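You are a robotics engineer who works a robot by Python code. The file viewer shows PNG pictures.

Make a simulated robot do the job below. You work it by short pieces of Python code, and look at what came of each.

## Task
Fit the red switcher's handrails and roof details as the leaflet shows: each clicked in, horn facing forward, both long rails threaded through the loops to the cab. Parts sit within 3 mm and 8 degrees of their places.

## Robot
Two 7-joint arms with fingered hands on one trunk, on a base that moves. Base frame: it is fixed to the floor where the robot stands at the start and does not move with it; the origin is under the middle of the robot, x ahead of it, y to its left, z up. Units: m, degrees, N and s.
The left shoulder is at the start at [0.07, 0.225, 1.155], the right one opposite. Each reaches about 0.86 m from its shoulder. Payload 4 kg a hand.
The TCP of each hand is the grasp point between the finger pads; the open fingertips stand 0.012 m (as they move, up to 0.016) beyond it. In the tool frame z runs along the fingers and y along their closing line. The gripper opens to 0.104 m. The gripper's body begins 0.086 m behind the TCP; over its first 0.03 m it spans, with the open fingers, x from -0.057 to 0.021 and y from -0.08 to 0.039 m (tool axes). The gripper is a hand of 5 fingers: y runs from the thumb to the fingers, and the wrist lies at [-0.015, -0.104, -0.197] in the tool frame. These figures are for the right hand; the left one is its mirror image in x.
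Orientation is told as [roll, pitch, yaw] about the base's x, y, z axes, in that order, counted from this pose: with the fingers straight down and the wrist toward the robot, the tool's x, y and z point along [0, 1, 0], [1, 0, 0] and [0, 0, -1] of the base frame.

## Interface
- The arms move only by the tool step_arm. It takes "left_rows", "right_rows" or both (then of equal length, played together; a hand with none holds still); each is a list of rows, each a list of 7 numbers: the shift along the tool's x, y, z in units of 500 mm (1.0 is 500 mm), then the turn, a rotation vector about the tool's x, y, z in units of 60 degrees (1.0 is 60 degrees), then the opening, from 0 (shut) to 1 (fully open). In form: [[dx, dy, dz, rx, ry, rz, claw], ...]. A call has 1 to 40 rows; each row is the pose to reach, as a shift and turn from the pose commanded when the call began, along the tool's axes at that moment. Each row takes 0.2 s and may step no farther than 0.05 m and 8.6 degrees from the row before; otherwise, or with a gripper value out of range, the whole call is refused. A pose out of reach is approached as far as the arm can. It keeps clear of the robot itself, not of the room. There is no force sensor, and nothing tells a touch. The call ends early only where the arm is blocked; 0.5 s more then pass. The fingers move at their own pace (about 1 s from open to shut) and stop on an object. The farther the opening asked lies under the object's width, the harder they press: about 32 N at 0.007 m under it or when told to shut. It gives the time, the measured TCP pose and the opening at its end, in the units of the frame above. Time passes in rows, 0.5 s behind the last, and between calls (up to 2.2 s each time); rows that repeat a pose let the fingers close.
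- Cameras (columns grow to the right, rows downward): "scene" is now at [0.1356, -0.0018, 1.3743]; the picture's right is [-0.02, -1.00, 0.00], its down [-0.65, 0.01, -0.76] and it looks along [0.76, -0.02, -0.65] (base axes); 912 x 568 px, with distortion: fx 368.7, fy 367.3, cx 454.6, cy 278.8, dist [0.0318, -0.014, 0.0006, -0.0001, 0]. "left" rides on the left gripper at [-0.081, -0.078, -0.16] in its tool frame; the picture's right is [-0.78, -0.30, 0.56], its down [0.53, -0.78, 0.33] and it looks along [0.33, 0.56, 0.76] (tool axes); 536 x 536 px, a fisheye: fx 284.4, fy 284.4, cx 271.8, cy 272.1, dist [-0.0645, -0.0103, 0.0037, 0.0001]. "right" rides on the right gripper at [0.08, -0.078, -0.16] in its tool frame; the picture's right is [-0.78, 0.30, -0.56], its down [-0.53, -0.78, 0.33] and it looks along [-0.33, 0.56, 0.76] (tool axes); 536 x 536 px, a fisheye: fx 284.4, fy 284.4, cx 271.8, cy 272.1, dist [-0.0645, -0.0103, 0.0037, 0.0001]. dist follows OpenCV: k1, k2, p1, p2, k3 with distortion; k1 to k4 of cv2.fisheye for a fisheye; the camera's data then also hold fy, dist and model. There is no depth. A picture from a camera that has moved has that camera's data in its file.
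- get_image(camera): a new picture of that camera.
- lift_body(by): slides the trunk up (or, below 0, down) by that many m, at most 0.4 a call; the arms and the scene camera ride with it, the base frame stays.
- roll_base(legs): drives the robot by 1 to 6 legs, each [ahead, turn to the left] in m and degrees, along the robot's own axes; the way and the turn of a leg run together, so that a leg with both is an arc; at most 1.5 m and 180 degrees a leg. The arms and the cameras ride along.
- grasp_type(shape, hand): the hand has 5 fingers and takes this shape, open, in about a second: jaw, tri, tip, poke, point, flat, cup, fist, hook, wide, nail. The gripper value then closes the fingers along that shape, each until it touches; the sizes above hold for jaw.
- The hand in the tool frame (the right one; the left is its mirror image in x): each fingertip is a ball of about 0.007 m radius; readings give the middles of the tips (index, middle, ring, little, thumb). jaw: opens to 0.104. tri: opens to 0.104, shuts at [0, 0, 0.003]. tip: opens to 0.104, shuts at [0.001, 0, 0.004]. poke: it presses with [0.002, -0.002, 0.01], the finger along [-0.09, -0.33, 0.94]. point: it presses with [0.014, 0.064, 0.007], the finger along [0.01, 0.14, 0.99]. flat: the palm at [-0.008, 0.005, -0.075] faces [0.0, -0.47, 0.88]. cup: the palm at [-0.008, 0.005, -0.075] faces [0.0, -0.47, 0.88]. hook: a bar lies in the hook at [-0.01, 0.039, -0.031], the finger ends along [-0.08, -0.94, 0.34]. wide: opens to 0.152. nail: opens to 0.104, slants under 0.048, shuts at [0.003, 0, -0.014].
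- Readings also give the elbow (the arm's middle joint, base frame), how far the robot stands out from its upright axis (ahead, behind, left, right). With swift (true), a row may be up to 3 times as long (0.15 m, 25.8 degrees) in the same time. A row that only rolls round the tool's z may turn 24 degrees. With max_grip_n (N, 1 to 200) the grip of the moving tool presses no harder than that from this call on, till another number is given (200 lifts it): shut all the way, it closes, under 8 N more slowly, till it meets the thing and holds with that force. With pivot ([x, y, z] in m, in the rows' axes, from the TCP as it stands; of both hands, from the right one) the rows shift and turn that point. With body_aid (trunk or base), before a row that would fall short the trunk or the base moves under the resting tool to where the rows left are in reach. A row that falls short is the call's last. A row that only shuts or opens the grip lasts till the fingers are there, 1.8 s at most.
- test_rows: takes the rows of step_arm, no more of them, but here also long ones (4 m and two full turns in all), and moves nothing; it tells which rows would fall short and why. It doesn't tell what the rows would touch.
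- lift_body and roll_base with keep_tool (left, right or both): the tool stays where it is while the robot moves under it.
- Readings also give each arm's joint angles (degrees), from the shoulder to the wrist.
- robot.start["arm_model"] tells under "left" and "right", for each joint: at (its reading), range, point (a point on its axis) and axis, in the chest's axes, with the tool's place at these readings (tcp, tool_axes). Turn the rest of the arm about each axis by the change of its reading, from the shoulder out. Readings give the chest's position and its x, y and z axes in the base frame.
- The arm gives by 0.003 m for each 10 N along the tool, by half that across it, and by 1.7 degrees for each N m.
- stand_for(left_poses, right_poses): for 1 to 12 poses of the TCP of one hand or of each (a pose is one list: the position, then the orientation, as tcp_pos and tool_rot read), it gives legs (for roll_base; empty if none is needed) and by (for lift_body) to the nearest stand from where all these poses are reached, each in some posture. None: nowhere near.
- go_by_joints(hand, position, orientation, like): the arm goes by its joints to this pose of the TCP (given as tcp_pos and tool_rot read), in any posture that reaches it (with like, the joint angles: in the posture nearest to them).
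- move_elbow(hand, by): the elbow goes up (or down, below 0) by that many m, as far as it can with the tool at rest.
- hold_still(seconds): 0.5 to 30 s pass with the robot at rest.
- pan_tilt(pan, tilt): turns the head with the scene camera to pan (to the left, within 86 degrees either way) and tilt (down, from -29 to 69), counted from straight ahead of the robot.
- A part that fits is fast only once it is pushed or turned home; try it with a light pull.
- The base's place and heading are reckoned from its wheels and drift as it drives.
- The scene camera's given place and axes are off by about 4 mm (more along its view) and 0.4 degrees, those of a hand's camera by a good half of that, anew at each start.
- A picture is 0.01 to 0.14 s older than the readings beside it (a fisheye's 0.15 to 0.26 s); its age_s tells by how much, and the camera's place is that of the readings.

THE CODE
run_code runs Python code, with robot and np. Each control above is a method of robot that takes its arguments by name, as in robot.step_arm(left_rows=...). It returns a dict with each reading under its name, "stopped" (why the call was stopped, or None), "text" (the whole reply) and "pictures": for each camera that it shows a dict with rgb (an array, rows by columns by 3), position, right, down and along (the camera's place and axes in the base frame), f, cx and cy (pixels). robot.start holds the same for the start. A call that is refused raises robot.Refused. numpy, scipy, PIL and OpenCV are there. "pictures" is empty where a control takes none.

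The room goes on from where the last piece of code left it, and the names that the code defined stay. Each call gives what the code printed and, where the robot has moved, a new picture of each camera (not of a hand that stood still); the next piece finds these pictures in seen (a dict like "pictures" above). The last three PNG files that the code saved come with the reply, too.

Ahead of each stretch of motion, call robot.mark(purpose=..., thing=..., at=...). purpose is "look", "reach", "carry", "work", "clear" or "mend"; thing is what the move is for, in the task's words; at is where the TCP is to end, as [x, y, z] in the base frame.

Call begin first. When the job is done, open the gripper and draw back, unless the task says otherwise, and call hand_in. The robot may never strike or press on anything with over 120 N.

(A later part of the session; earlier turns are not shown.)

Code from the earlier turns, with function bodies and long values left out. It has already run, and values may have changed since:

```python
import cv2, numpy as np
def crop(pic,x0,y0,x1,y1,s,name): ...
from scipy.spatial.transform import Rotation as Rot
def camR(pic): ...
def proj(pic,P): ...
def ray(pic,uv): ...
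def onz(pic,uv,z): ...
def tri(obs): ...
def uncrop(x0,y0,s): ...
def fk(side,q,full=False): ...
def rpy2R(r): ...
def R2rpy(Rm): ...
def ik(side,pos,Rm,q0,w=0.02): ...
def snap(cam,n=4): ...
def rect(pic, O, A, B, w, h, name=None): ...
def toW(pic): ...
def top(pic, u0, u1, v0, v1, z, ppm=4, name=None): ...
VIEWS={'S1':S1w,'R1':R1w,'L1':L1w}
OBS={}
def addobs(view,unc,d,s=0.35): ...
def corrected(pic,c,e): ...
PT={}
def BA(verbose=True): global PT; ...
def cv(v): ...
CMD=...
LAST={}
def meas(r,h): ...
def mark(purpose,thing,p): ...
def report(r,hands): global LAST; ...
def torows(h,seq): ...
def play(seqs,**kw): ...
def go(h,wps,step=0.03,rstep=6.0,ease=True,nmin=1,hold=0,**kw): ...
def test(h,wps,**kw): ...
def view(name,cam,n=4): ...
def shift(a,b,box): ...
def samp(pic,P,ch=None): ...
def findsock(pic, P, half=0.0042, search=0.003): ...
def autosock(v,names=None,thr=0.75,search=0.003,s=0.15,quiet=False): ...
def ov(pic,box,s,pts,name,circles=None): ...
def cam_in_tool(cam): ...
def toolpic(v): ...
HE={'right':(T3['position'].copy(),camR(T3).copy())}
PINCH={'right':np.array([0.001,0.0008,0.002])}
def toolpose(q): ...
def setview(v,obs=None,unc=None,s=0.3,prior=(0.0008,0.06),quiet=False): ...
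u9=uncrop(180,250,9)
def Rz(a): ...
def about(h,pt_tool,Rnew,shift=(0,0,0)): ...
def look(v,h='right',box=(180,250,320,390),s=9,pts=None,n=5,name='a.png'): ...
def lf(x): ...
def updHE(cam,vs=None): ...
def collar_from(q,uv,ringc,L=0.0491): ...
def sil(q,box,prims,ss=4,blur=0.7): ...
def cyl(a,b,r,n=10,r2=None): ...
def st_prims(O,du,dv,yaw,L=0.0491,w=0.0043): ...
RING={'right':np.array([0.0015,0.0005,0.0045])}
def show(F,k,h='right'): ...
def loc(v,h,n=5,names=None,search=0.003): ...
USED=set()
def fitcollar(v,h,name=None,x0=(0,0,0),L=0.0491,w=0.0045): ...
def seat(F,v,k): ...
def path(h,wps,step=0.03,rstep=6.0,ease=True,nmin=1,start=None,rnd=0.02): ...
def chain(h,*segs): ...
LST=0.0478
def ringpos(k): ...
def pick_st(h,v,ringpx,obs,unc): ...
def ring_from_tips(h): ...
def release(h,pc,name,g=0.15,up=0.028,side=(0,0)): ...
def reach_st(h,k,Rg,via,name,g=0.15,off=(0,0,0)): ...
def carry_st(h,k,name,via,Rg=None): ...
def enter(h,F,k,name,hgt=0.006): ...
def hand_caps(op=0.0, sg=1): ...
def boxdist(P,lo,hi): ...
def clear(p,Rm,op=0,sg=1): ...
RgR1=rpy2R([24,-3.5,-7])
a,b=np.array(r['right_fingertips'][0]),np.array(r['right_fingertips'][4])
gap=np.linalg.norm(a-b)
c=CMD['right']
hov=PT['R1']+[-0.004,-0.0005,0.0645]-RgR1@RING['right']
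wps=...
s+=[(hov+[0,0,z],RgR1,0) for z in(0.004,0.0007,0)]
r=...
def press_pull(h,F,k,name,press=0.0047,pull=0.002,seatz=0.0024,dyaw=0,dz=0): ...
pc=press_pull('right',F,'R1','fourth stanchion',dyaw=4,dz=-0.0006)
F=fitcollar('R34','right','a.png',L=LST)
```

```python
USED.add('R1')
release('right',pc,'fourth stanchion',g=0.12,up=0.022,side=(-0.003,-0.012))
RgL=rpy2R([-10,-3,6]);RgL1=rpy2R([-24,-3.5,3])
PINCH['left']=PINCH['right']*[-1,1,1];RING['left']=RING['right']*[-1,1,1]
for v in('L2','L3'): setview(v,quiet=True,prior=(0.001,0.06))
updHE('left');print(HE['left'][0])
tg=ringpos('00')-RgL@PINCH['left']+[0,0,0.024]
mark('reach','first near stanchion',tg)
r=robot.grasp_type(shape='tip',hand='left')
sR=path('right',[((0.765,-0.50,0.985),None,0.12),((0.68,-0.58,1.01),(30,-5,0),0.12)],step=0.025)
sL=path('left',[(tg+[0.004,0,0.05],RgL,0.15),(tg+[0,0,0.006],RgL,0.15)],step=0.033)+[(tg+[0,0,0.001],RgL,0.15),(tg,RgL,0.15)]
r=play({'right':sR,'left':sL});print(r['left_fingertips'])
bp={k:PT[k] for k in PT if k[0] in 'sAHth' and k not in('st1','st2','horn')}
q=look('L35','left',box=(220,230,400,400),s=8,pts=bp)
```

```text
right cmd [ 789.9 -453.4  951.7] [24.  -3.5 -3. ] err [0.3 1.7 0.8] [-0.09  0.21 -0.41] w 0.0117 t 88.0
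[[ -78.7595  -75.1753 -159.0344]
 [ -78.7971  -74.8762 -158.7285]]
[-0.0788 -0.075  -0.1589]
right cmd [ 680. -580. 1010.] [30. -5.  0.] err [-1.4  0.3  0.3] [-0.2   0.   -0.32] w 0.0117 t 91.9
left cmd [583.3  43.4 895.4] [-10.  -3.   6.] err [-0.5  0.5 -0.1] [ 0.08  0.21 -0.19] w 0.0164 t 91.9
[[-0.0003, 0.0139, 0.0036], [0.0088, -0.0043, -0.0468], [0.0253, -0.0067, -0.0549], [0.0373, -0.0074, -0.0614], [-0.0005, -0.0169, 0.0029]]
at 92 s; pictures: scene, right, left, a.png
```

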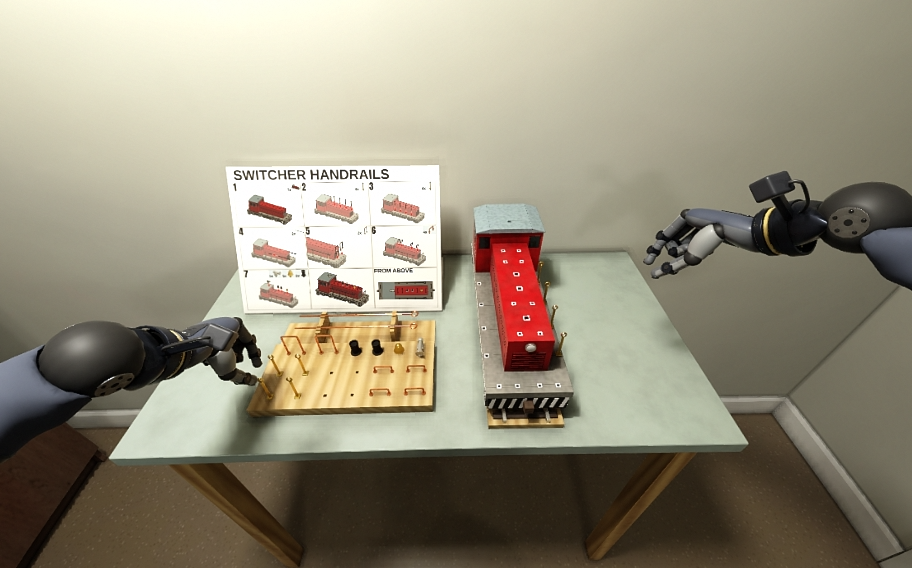

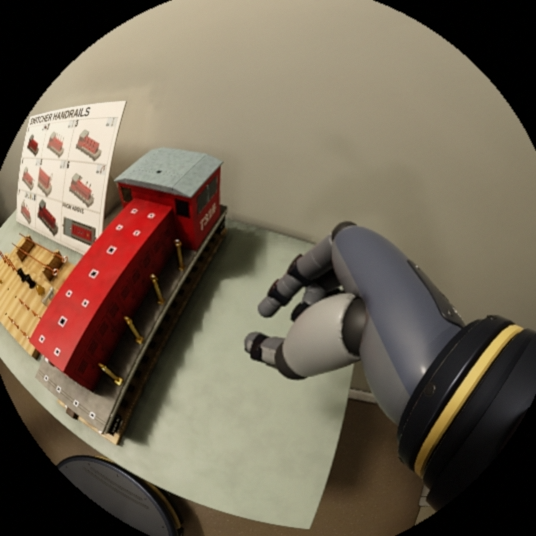

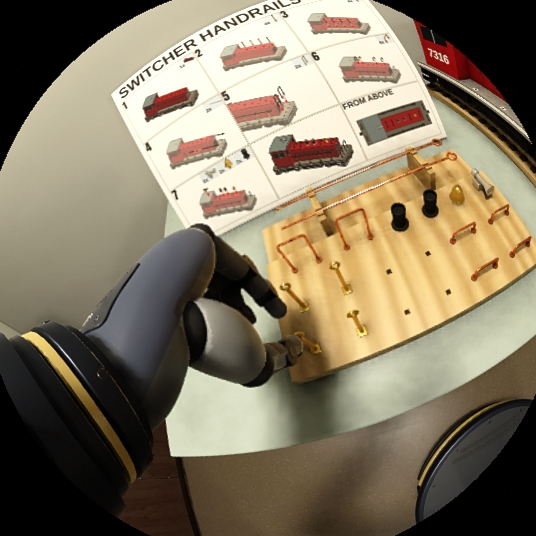

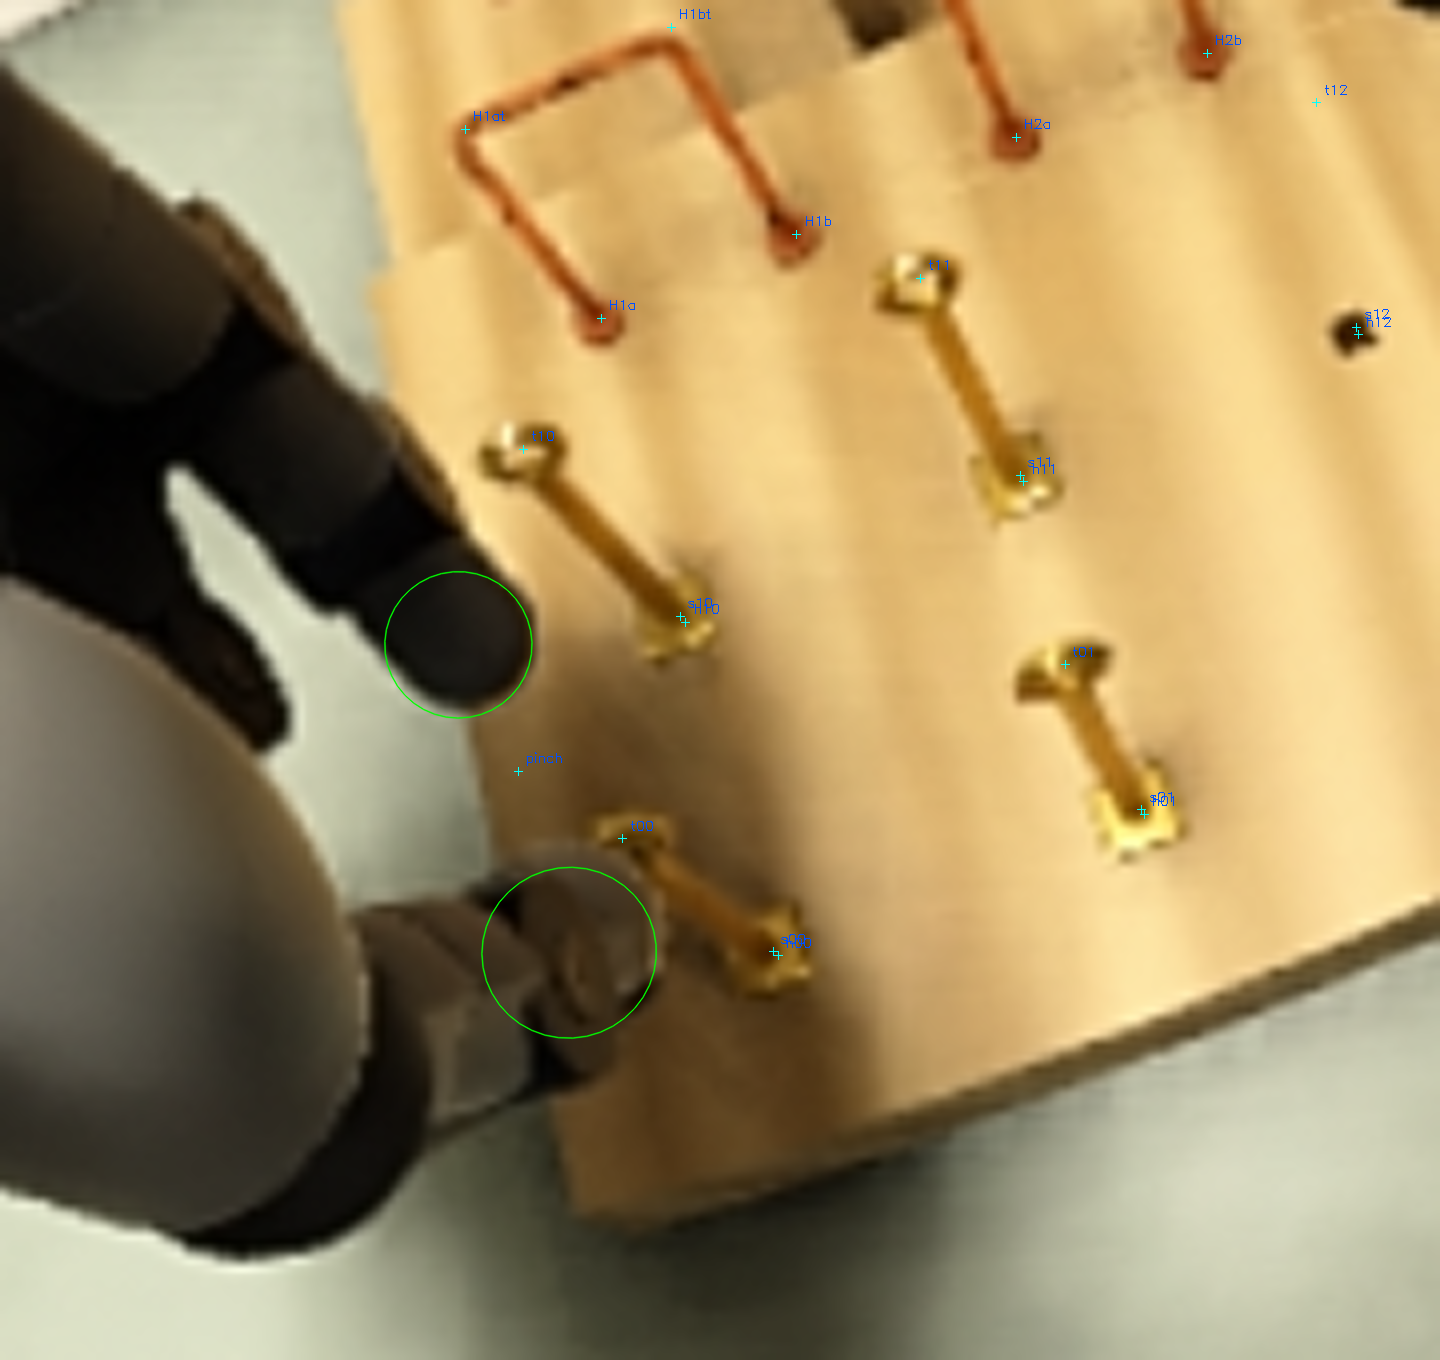

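```python
def darkspot(q,P,r=5):
    c=proj(q,P)[0];x,y=int(round(c[0])),int(round(c[1]));I=q['f32'][y-r:y+r+1,x-r:x+r+1].sum(2)
    bg=np.percentile(I,75);W=np.clip(bg*0.8-I,0,None);yy,xx=np.mgrid[-r:r+1,-r:r+1]
    if W.max()<bg*0.2: return None
    return np.array([x+(W*xx).sum()/W.sum(),y+(W*yy).sum()/W.sum()])
def holes(v,ks):
    q=cv(v)
    for k in ks:
        uv=darkspot(q,PT[k])
        if uv is not None: OBS[(v,k)]=(uv,0.15)
        print(k,None if uv is None else (uv-proj(q,PT[k])[0]).round(2),end=' ')
    print()
holes('L35',['h02','h03','h12','h13'])
u8=uncrop(220,230,8)
setview('L35',dict(s11=(1016,476),s10=(675,618),s01=(1138,812),s00=(770,953),t11=(918,285),t10=(523,452),t01=(1064,672),H1a=(599,322),H1b=(794,239),H2a=(1015,139),H2b=(1203,56)),u8,prior=(0.0012,0.08))
t=toolpic('L35');print(t['position'],np.degrees(Rot.from_matrix(HE['left'][1].T@camR(t)).as_rotvec()))
q=cv('L35');tp,tR=toolpose(q);c=CMD['left'];d=ringpos('00')-(tp+tR@PINCH['left']);print(d)
tg=c['p']+d;mark('reach','first near stanchion',tg)
r=play({'left':[(tg+[0,0,z],c['R'],0.15) for z in(0.016,0.007,0.002,0.0003,0)]});print(r['left_fingertips'])
q=look('L36','left',box=(220,250,360,390),s=9,pts=bp)
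```

```text
h02 [-0.83 -0.08] h03 [-0.48  0.06] h12 [-0.77 -0.17] h13 [-0.56 -0.19] 
L35 n 15 rms 0.26 [-0.02  0.03  0.14] [-0.  -0.5  0.7]
[-0.079  -0.0757 -0.1603] [-0.0322  0.101   0.3532]
[ 0.0009  0.0001 -0.0253]
left cmd [584.2  43.4 870.1] [-10.  -3.   6.] err [-0.1  0.8 -1.1] [ 0.08  0.21 -0.19] w 0.0164 t 93.1
[[-0.0003, 0.0139, 0.0036], [0.0088, -0.0043, -0.0468], [0.0253, -0.0067, -0.0549], [0.0373, -0.0074, -0.0614], [-0.0005, -0.0169, 0.0029]]
at 93 s; pictures: scene, left, a.png
```

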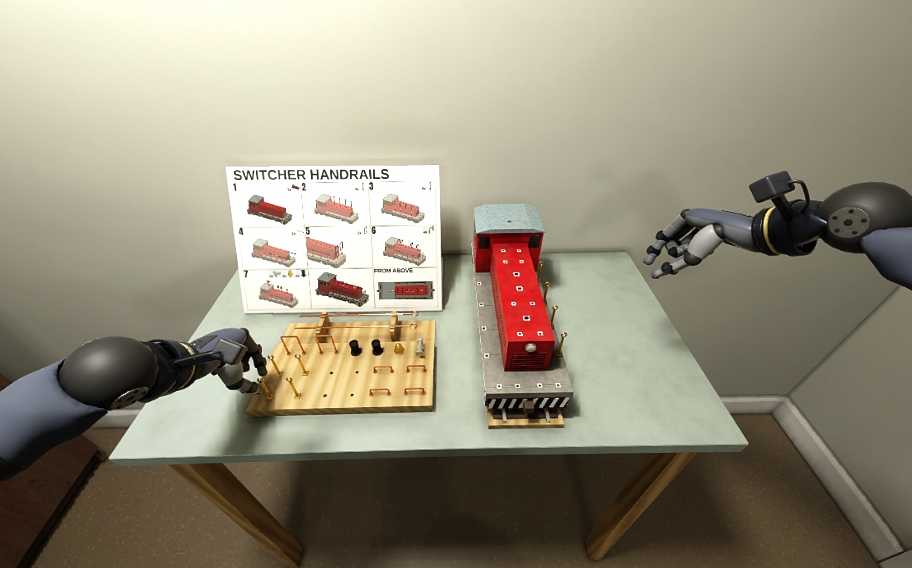

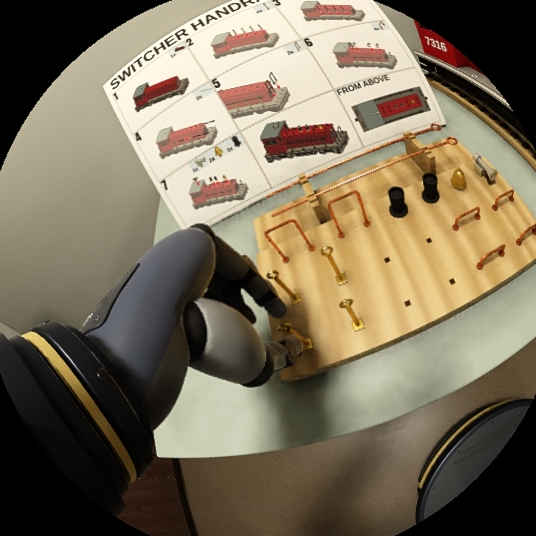

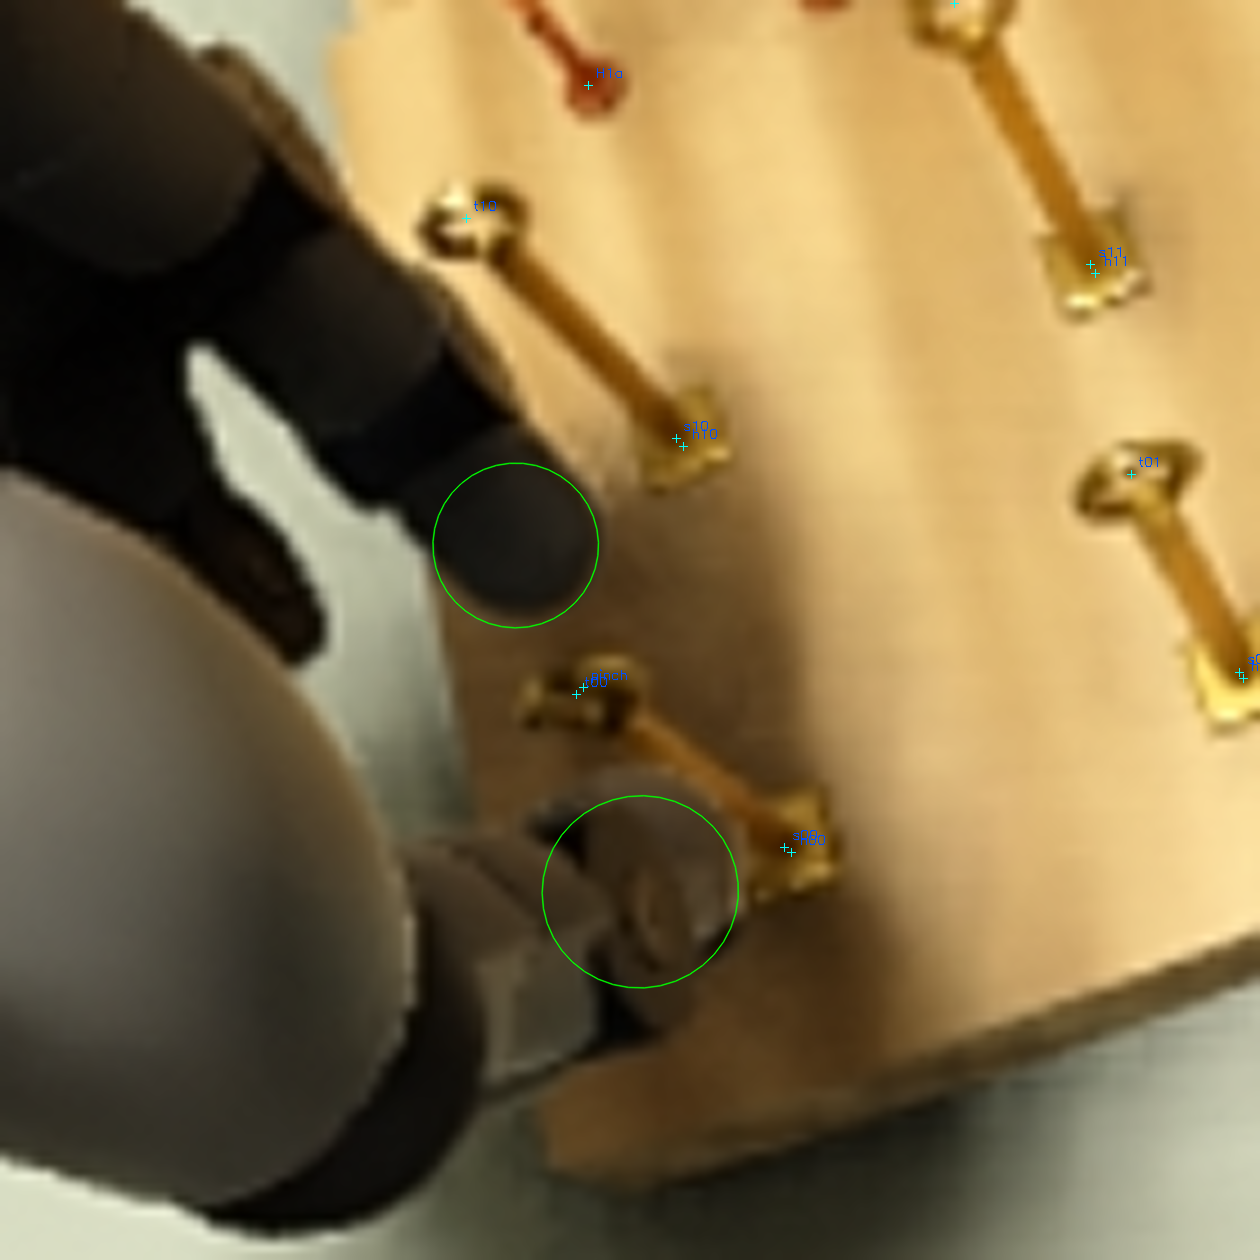

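```python
u9L=uncrop(220,250,9)
def carry_st(h,k,name,via,Rg=None,lift=0.05,inoff=(0,0,0),hoff=-0.0015):
    c=CMD[h];Rg=c['R'] if Rg is None else Rg;sg=1 if h=='right' else -1
    hov=PT[k]+[hoff,-0.0005*sg,0.050+0.0145]-Rg@RING[h];mark('carry',name,hov);io=np.array(inoff)
    s=chain(h,([(c['p']+[0,0,0.016],None,0)],dict(step=0.008,ease=False)),([(c['p']+[0,0,lift],None,0)]+[(w,Rg,0) for w in via]+[(hov+[0,0,0.04]+io,Rg,0),(hov+[0,0,0.012]+io*0.25,Rg,0)],dict(step=0.033)))
    s+=[(hov+[0,0,z],Rg,0) for z in(0.004,0.0007,0)]
    print('clearance',min(min(clear(p,Rm,0,sg).values()) for p,Rm,g in s))
    r=play({h:s});print(r[h+'_fingertips'][0],r[h+'_fingertips'][4]);return r
def gapof(h): return float(np.linalg.norm(np.array(LAST[h+'_fingertips'][0])-np.array(LAST[h+'_fingertips'][4])))
holes('L36',['h02','h03','h12','h13'])
r=pick_st('left','L36',(585,695),dict(s11=(1092,265),s10=(680,440),s00=(785,845),t10=(473,222),t01=(1138,481),H1a=(595,88)),u9L)
print('gap',gapof('left'));view('L37','left',3);crop(VIEWS['L37'],250,290,340,370,8,'b.png')
if 0.0115<gapof('left')<0.016:
    r=carry_st('left','L4','first near stanchion to the front socket of the near walkway',[(0.592,-0.02,0.96),(0.603,-0.17,0.98)],lift=0.068)
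    loc('L38','left');F=fitcollar('L38','left','a.png',L=LST);show(F,'L4','left')
```

```text
h02 [ 0.19 -0.44] h03 [ 0.21 -0.24] h12 [-0.05 -0.39] h13 [ 0.  -0.5] 
L36 n 10 rms 0.32 [-0.01  0.    0.13] [-0.   0.2  0.5]
ring [0.5838 0.0411 0.868 ] correction [-0.6 -0.  -0.1]
left cmd [583.6  43.4 870. ] [-10.  -3.   6.] err [ 0.7  0.6 -0.1] [ 0.08  0.21 -0.19] w 0.0023 t 95.0
[-0.0025, 0.0058, 0.0039] [-0.0009, -0.0065, 0.0021]
gap 0.01253355496257945
clearance 18.3
left cmd [ 611.7 -316.9  944.3] [-10.  -3.   6.] err [ 0.1  0.2 -0.6] [ 0.08  0.21 -0.19] w 0.0015 t 100.0
[-0.0014, 0.0066, 0.0037] [0.0001, -0.0071, 0.0033]
L38 n 15 rms 0.05 [-0.04  0.02  0.18] [ 0.5 -0.1  3.2]
ring-sock [-1.51  1.03 67.07] collar-sock [-0.58 -0.89 19.32] tip-sock [-0.41 -1.25 10.33] tilt [ 1.1 -2.3] yaw 4.6 px [308.33 340.81] tool-cmd [0.01 0.53 2.57] cost -122.9
at 100 s; pictures: scene, left, b.png, a.png
```

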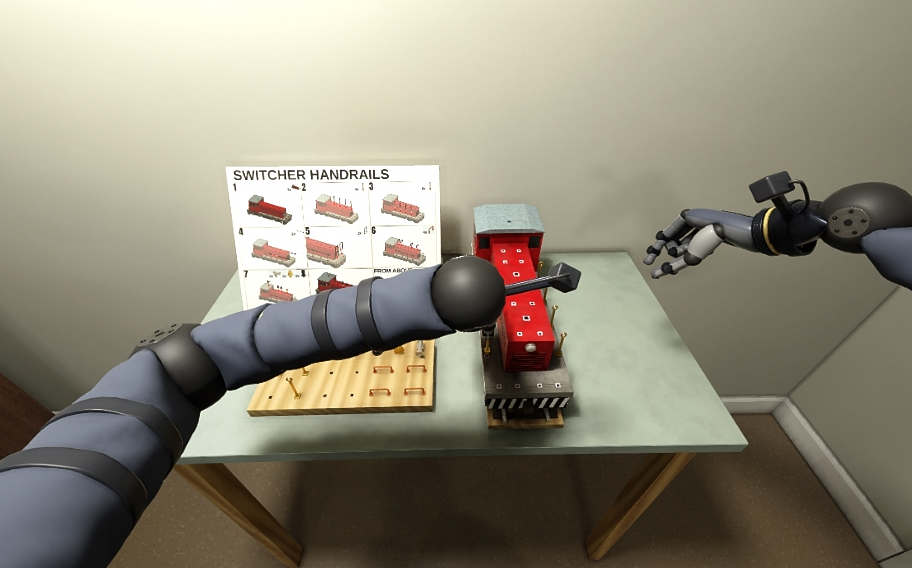

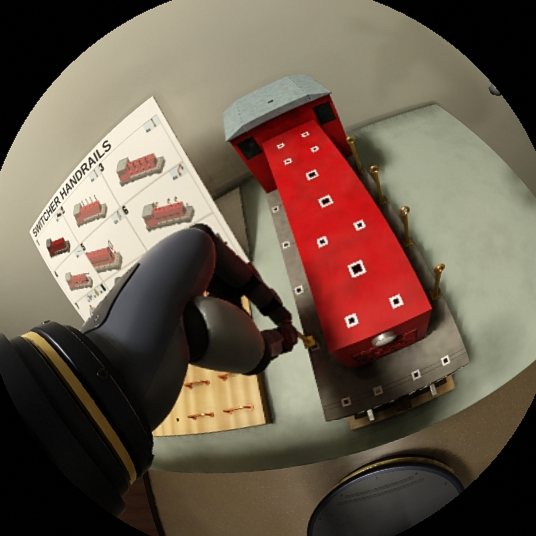

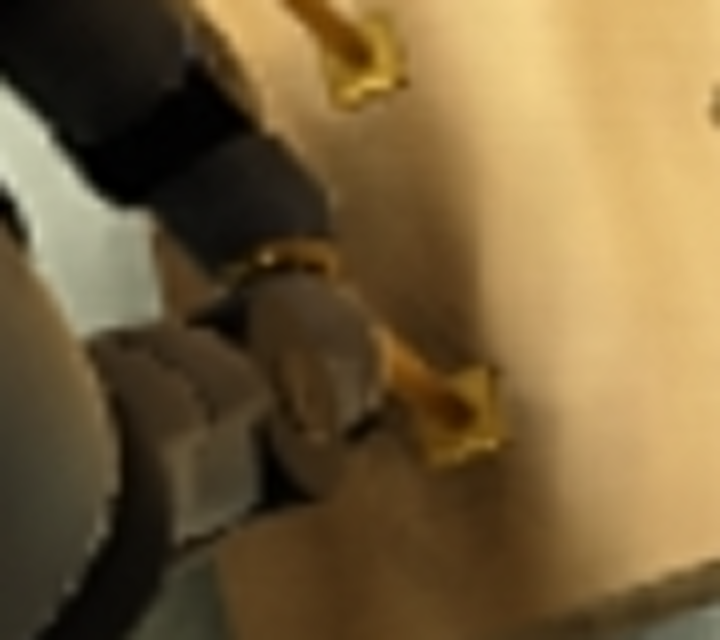

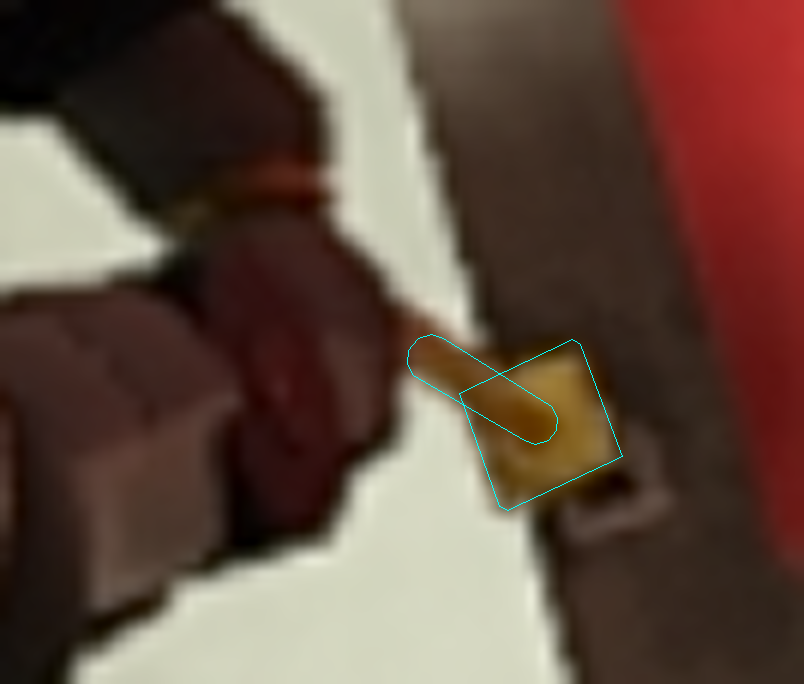

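```python
def enter(h,F,k,name,hgt=0.006,dyaw=0):
    c=CMD[h];d=PT[k]-(F['C']+F['ax']*0.007);dz=(PT[k][2]+hgt)-F['C'][2];Rn=Rz(dyaw)@c['R']
    piv=F['tR'].T@(F['C']-F['tp']);p=about(h,piv,Rn,[d[0],d[1],0]);mark('carry',name,p+[0,0,dz])
    z1=max(min((PT[k][2]+0.0135)-F['C'][2],0),dz)
    zs=[z1*0.7,z1+(dz-z1)*0.15,z1+(dz-z1)*0.5,z1+(dz-z1)*0.85,dz]
    r=play({h:[(p+[0,0,z],Rn,0) for z in zs]});print(r[h+'_fingertips'][0],r[h+'_fingertips'][4]);return r
px0=F['px'];enter('left',F,'L4','first near stanchion into its socket',dyaw=-4,hgt=0.0065)
loc('L39','left');F=fitcollar('L39','left','a.png',L=LST);show(F,'L4','left');seat(F,'L39','L4')
```

```text
left cmd [ 612.4 -315.6  931.5] [-10.  -3.   2.] err [0.  1.1 0.3] [0.09 0.2  0.31] w 0.0015 t 101.2
[-0.0014, 0.0066, 0.0037] [0.0001, -0.0071, 0.0033]
L39 n 14 rms 0.05 [-0.02  0.01  0.04] [ 0.4 -0.7  2.4]
ring-sock [-0.89  1.31 54.43] collar-sock [ 0.19 -0.09  6.66] tip-sock [ 0.39 -0.35 -2.33] tilt [ 1.3 -1.7] yaw -2.9 px [307.69 340.77] tool-cmd [ 0.03 -0.44  2.75] cost -126.0
collar if on the socket axis: [ 0.09 -0.15  6.92]
at 101 s; pictures: scene, left, a.png
```

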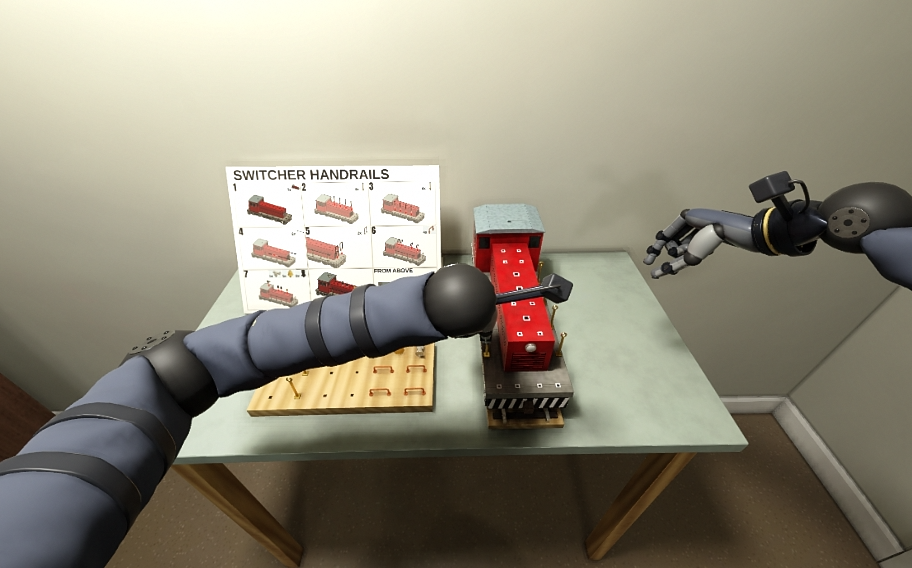

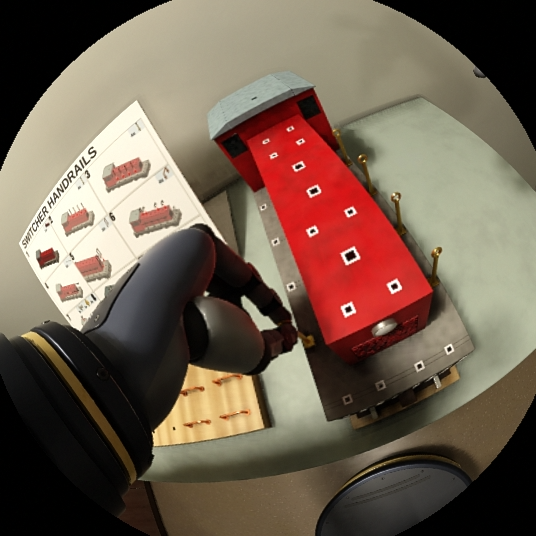

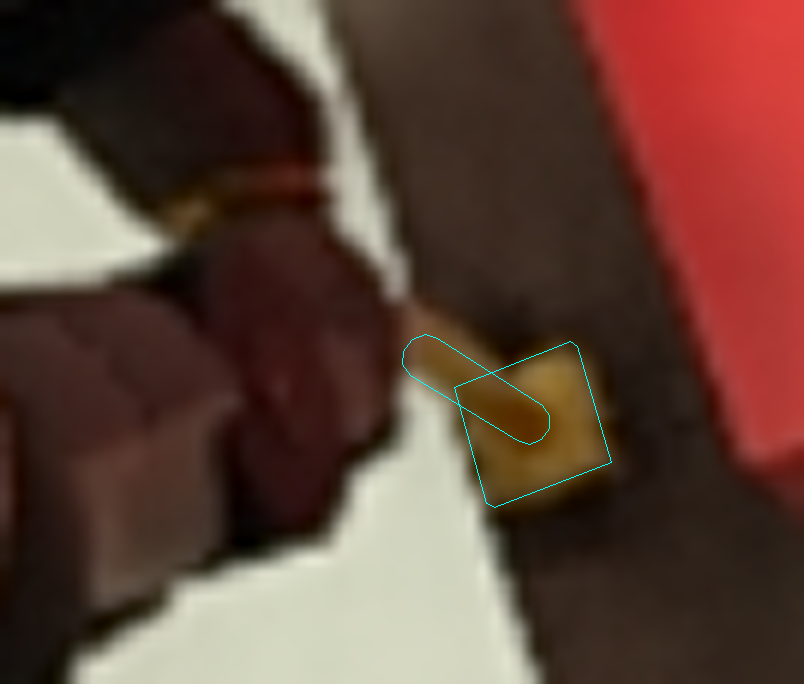

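```python
pc=press_pull('left',F,'L4','first near stanchion',dyaw=0.9)
loc('L40','left');F=fitcollar('L40','left','a.png',L=LST);show(F,'L4','left');seat(F,'L40','L4')
```

```text
left cmd [ 612.9 -316.4  929.3] [-10.   -3.    2.9] err [-0.5  0.2 -1.7] [ 0.08  0.3  -0.1 ] w 0.0 t 103.2
[-0.0017, 0.0068, 0.0036] [-0.0001, -0.0085, 0.0028]
L40 n 14 rms 0.06 [-0.07  0.08  0.05] [ 2.2  0.1 -0.5]
ring-sock [-0.9   1.82 48.23] collar-sock [1.28 0.48 0.5 ] tip-sock [ 1.69  0.23 -8.49] tilt [ 2.6 -1.6] yaw -3.7 px [307.25 339.59] tool-cmd [-0.51  0.86 -1.18] cost -120.4
collar if on the socket axis: [ 0.13 -0.22  3.47]
at 103 s; pictures: scene, left, a.png
```

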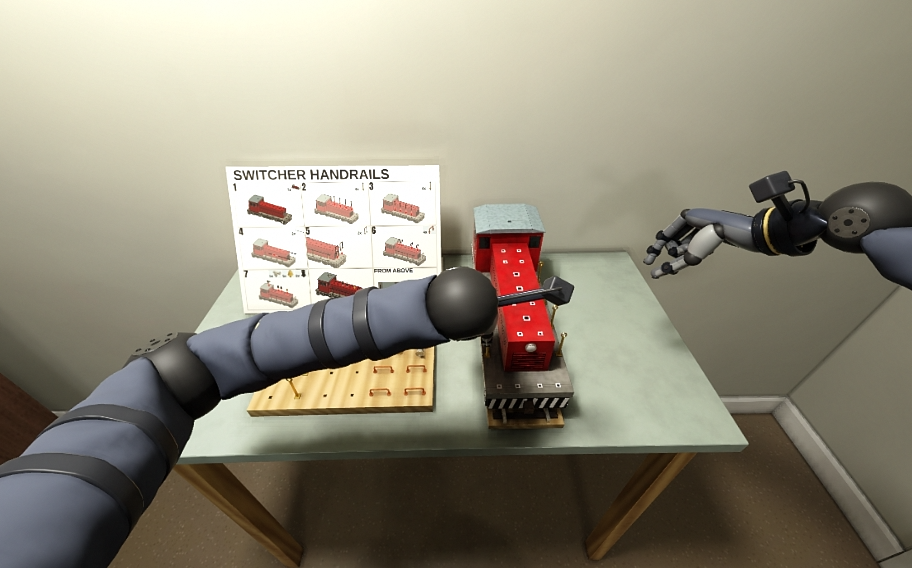

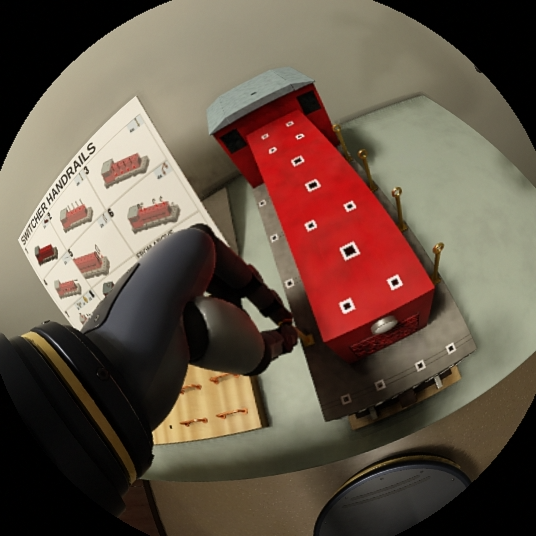

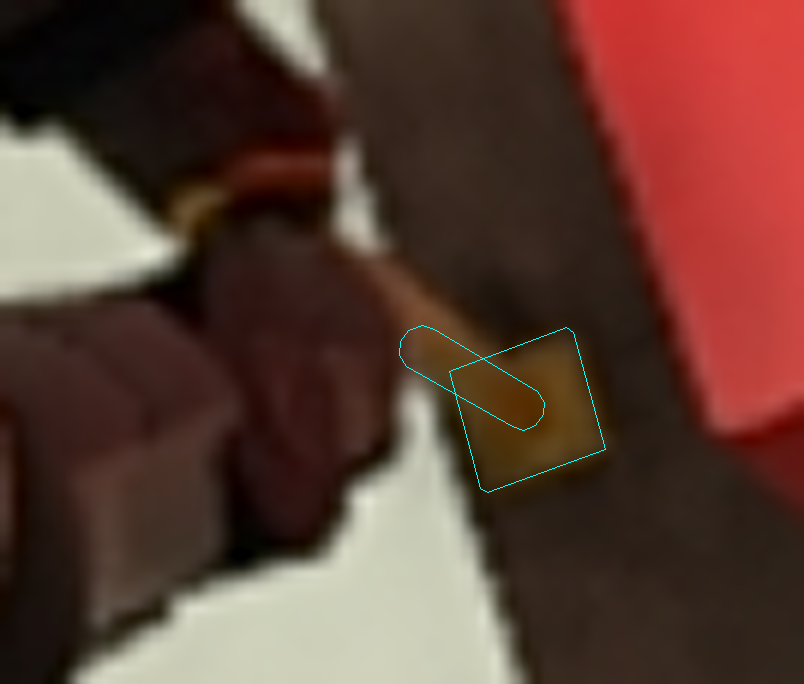

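```python
c=CMD['left'];p=c['p']+[0,0,0.0015];mark('work','light pull on the first near stanchion',p)
r=play({'left':[(p,c['R'],0),(p,c['R'],0)]});print(r['left_fingertips'][0],r['left_fingertips'][4])
loc('L41','left');F=fitcollar('L41','left','a.png',L=LST);show(F,'L4','left');seat(F,'L41','L4')
```

```text
left cmd [ 612.9 -316.4  930.8] [-10.   -3.    2.9] err [-0.8 -0.  -0.1] [-0.01  0.2  -0.2 ] w 0.0 t 103.7
[-0.0024, 0.0057, 0.0045] [-0.0001, -0.0085, 0.0028]
L41 n 14 rms 0.07 [-0.2   0.01  0.14] [ 1.4  0.9 -1.4]
ring-sock [-0.72  1.16 49.09] collar-sock [1.13 0.44 1.33] tip-sock [ 1.48  0.3  -7.66] tilt [ 2.2 -0.9] yaw -8.7 px [306.6  340.38] tool-cmd [-0.33  0.2  -1.83] cost -116.3
collar if on the socket axis: [ 0.12 -0.19  3.97]
at 104 s; pictures: scene, a.png
```

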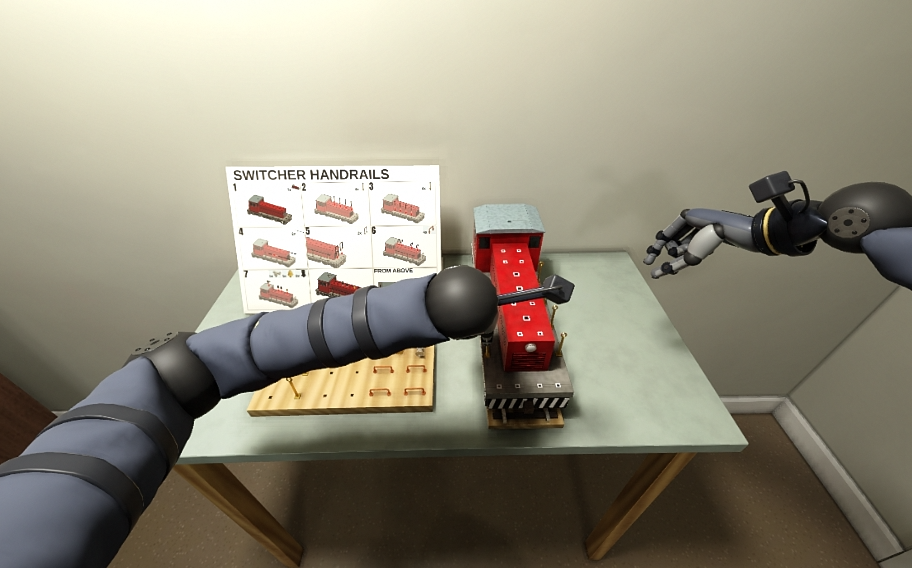

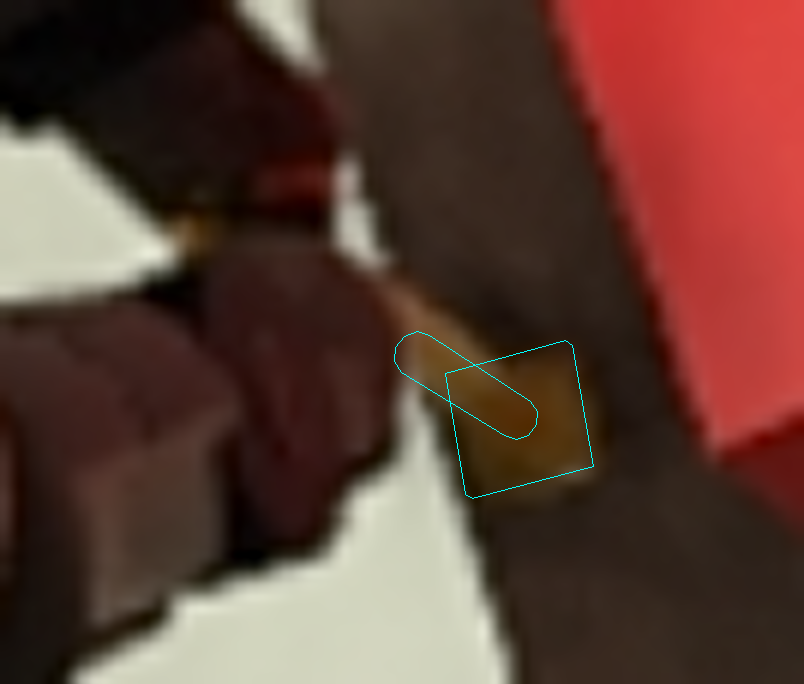

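```python
USED.add('L4')
pc=CMD['left']['p']-[0,0,0.002]
release('left',pc,'first near stanchion')
q=loc('L42','left');ov(q,(260,290,350,380),10,{'ring':PT['L4']+[0,0,0.05],'L4':PT['L4']+[0,0,0.002]},'b.png')
RgL=rpy2R([-10,-3,4])
reach_st('left','01',RgL,[(0.608,-0.27,0.962),(0.598,-0.15,0.94),(0.586,-0.03,0.91)],'second near stanchion',off=(0.0003,0,-0.001))
q=look('L43','left',box=(220,250,360,390),s=9,pts=bp);holes('L43',['h00','h02','h03','h12','h13'])
```

```text
left cmd [ 612.9 -316.4  956.8] [-10.   -3.    2.9] err [-0.5  0.7  1.4] [-0.01  0.2   0.  ] w 0.0163 t 105.6
L42 n 15 rms 0.06 [0.05 0.09 0.13] [ 1.3 -1.  -0.3]
left cmd [583.7  -1.6 870.4] [-10.  -3.   4.] err [-1.5 -0.1  0.4] [-0.1  -0.01 -0.21] w 0.0163 t 109.9
h00 [2.99 2.28] h02 [1.45 0.4 ] h03 [1.7  0.15] h12 [ 1.04 -0.02] h13 [ 1.37 -0.13]
at 110 s; pictures: scene, left, b.png, a.png
```

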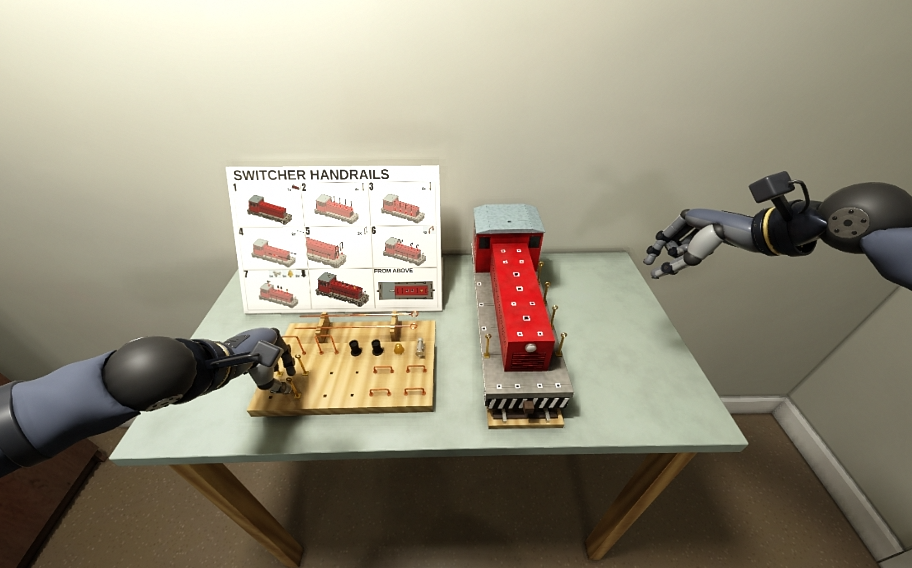

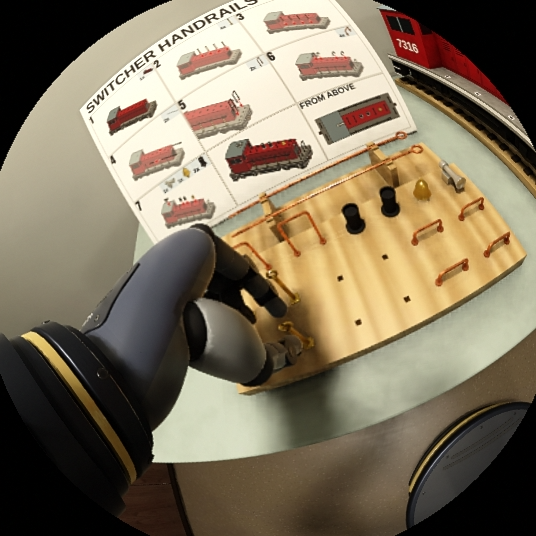

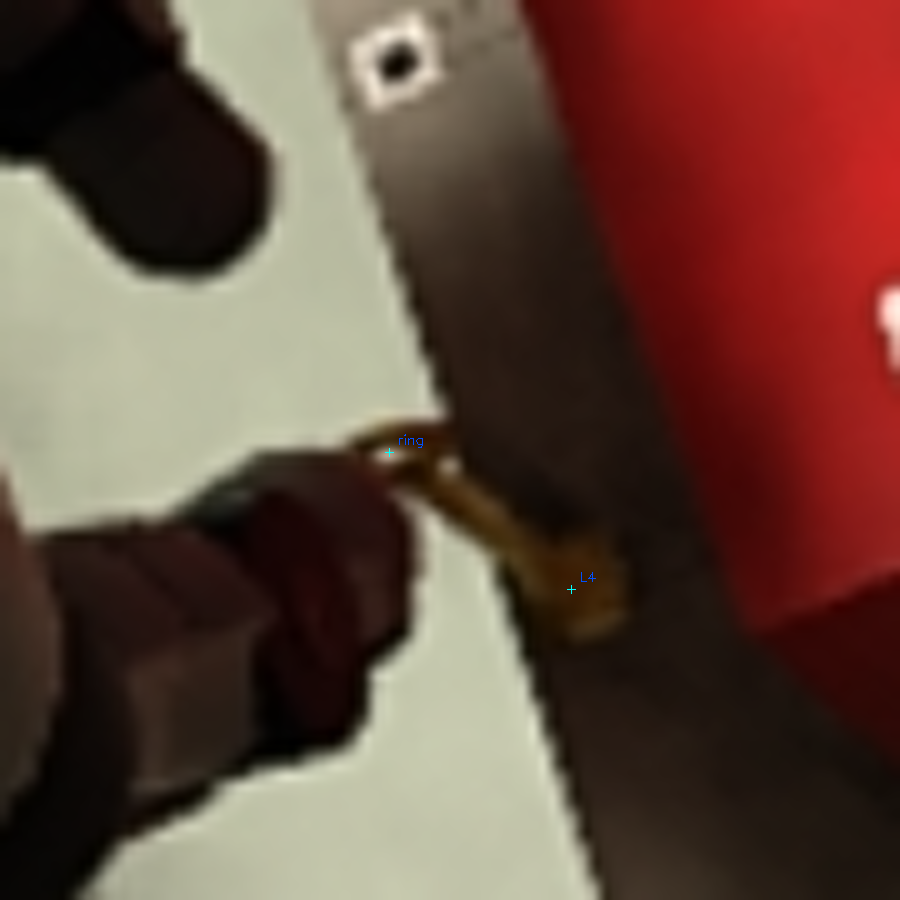

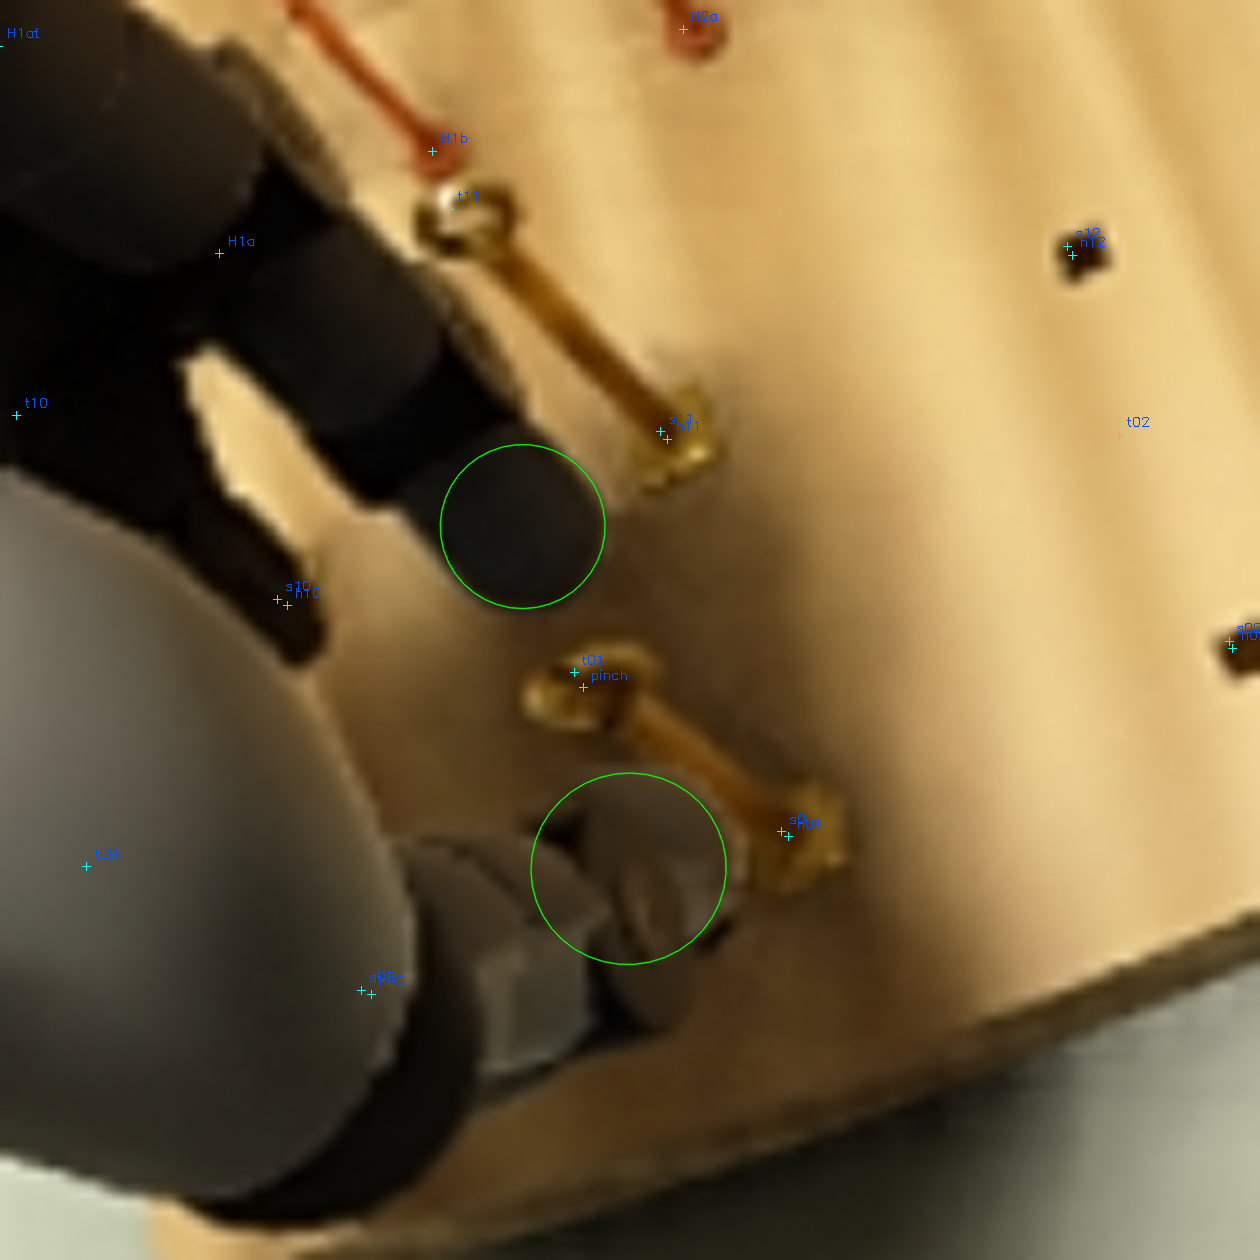

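```python
PINCH['left']=np.array([-0.0015,0.0003,0.0045]);RING['left']=np.array([-0.0015,0.0003,0.0037])
del OBS[('L43','h00')]
r=pick_st('left','L43',(592,687),dict(s11=(672,437),s01=(793,833),t11=(466,219),H2a=(695,32),H1b=(440,152)),u9L)
print('gap',gapof('left'));view('L44','left',3);crop(VIEWS['L44'],250,290,340,370,8,'b.png')
if 0.0115<gapof('left')<0.016:
    r=carry_st('left','L3','second near stanchion to its socket',[(0.603,-0.08,0.965),(0.645,-0.21,0.985)],lift=0.068)
    loc('L45','left');F=fitcollar('L45','left','a.png',L=LST);show(F,'L3','left')
```

```text
L43 n 9 rms 0.3 [-0.   -0.01  0.05] [ 0.9  1.  -0.3]
ring [ 0.5831 -0.0038  0.868 ] correction [-0.5 -0.7  1.1]
left cmd [583.2  -2.3 871.5] [-10.  -3.   4.] err [-0.2  2.7 -0.2] [-0.  -0.  -0.2] w 0.0 t 111.8
[-0.0013, 0.0036, 0.0036] [0.0001, -0.0081, 0.0031]
gap 0.011794066304714416
clearance 18.5
left cmd [ 671.7 -316.8  945. ] [-10.  -3.   4.] err [-0.7  0.4  0.9] [-0.  -0.  -0.2] w 0.0 t 116.7
[-0.003, 0.0035, 0.0038] [0.0006, -0.0093, 0.0034]
L45 n 13 rms 0.07 [-0.09  0.09  0.13] [0.8 0.4 0.9]
ring-sock [-2.09  0.82 65.62] collar-sock [-0.82  1.12 17.84] tip-sock [-0.59  1.18  8.84] tilt [1.5 0.4] yaw -0.4 px [306.1  341.79] tool-cmd [-0.58  0.33  1.12] cost -107.3
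at 117 s; pictures: scene, left, b.png, a.png
```

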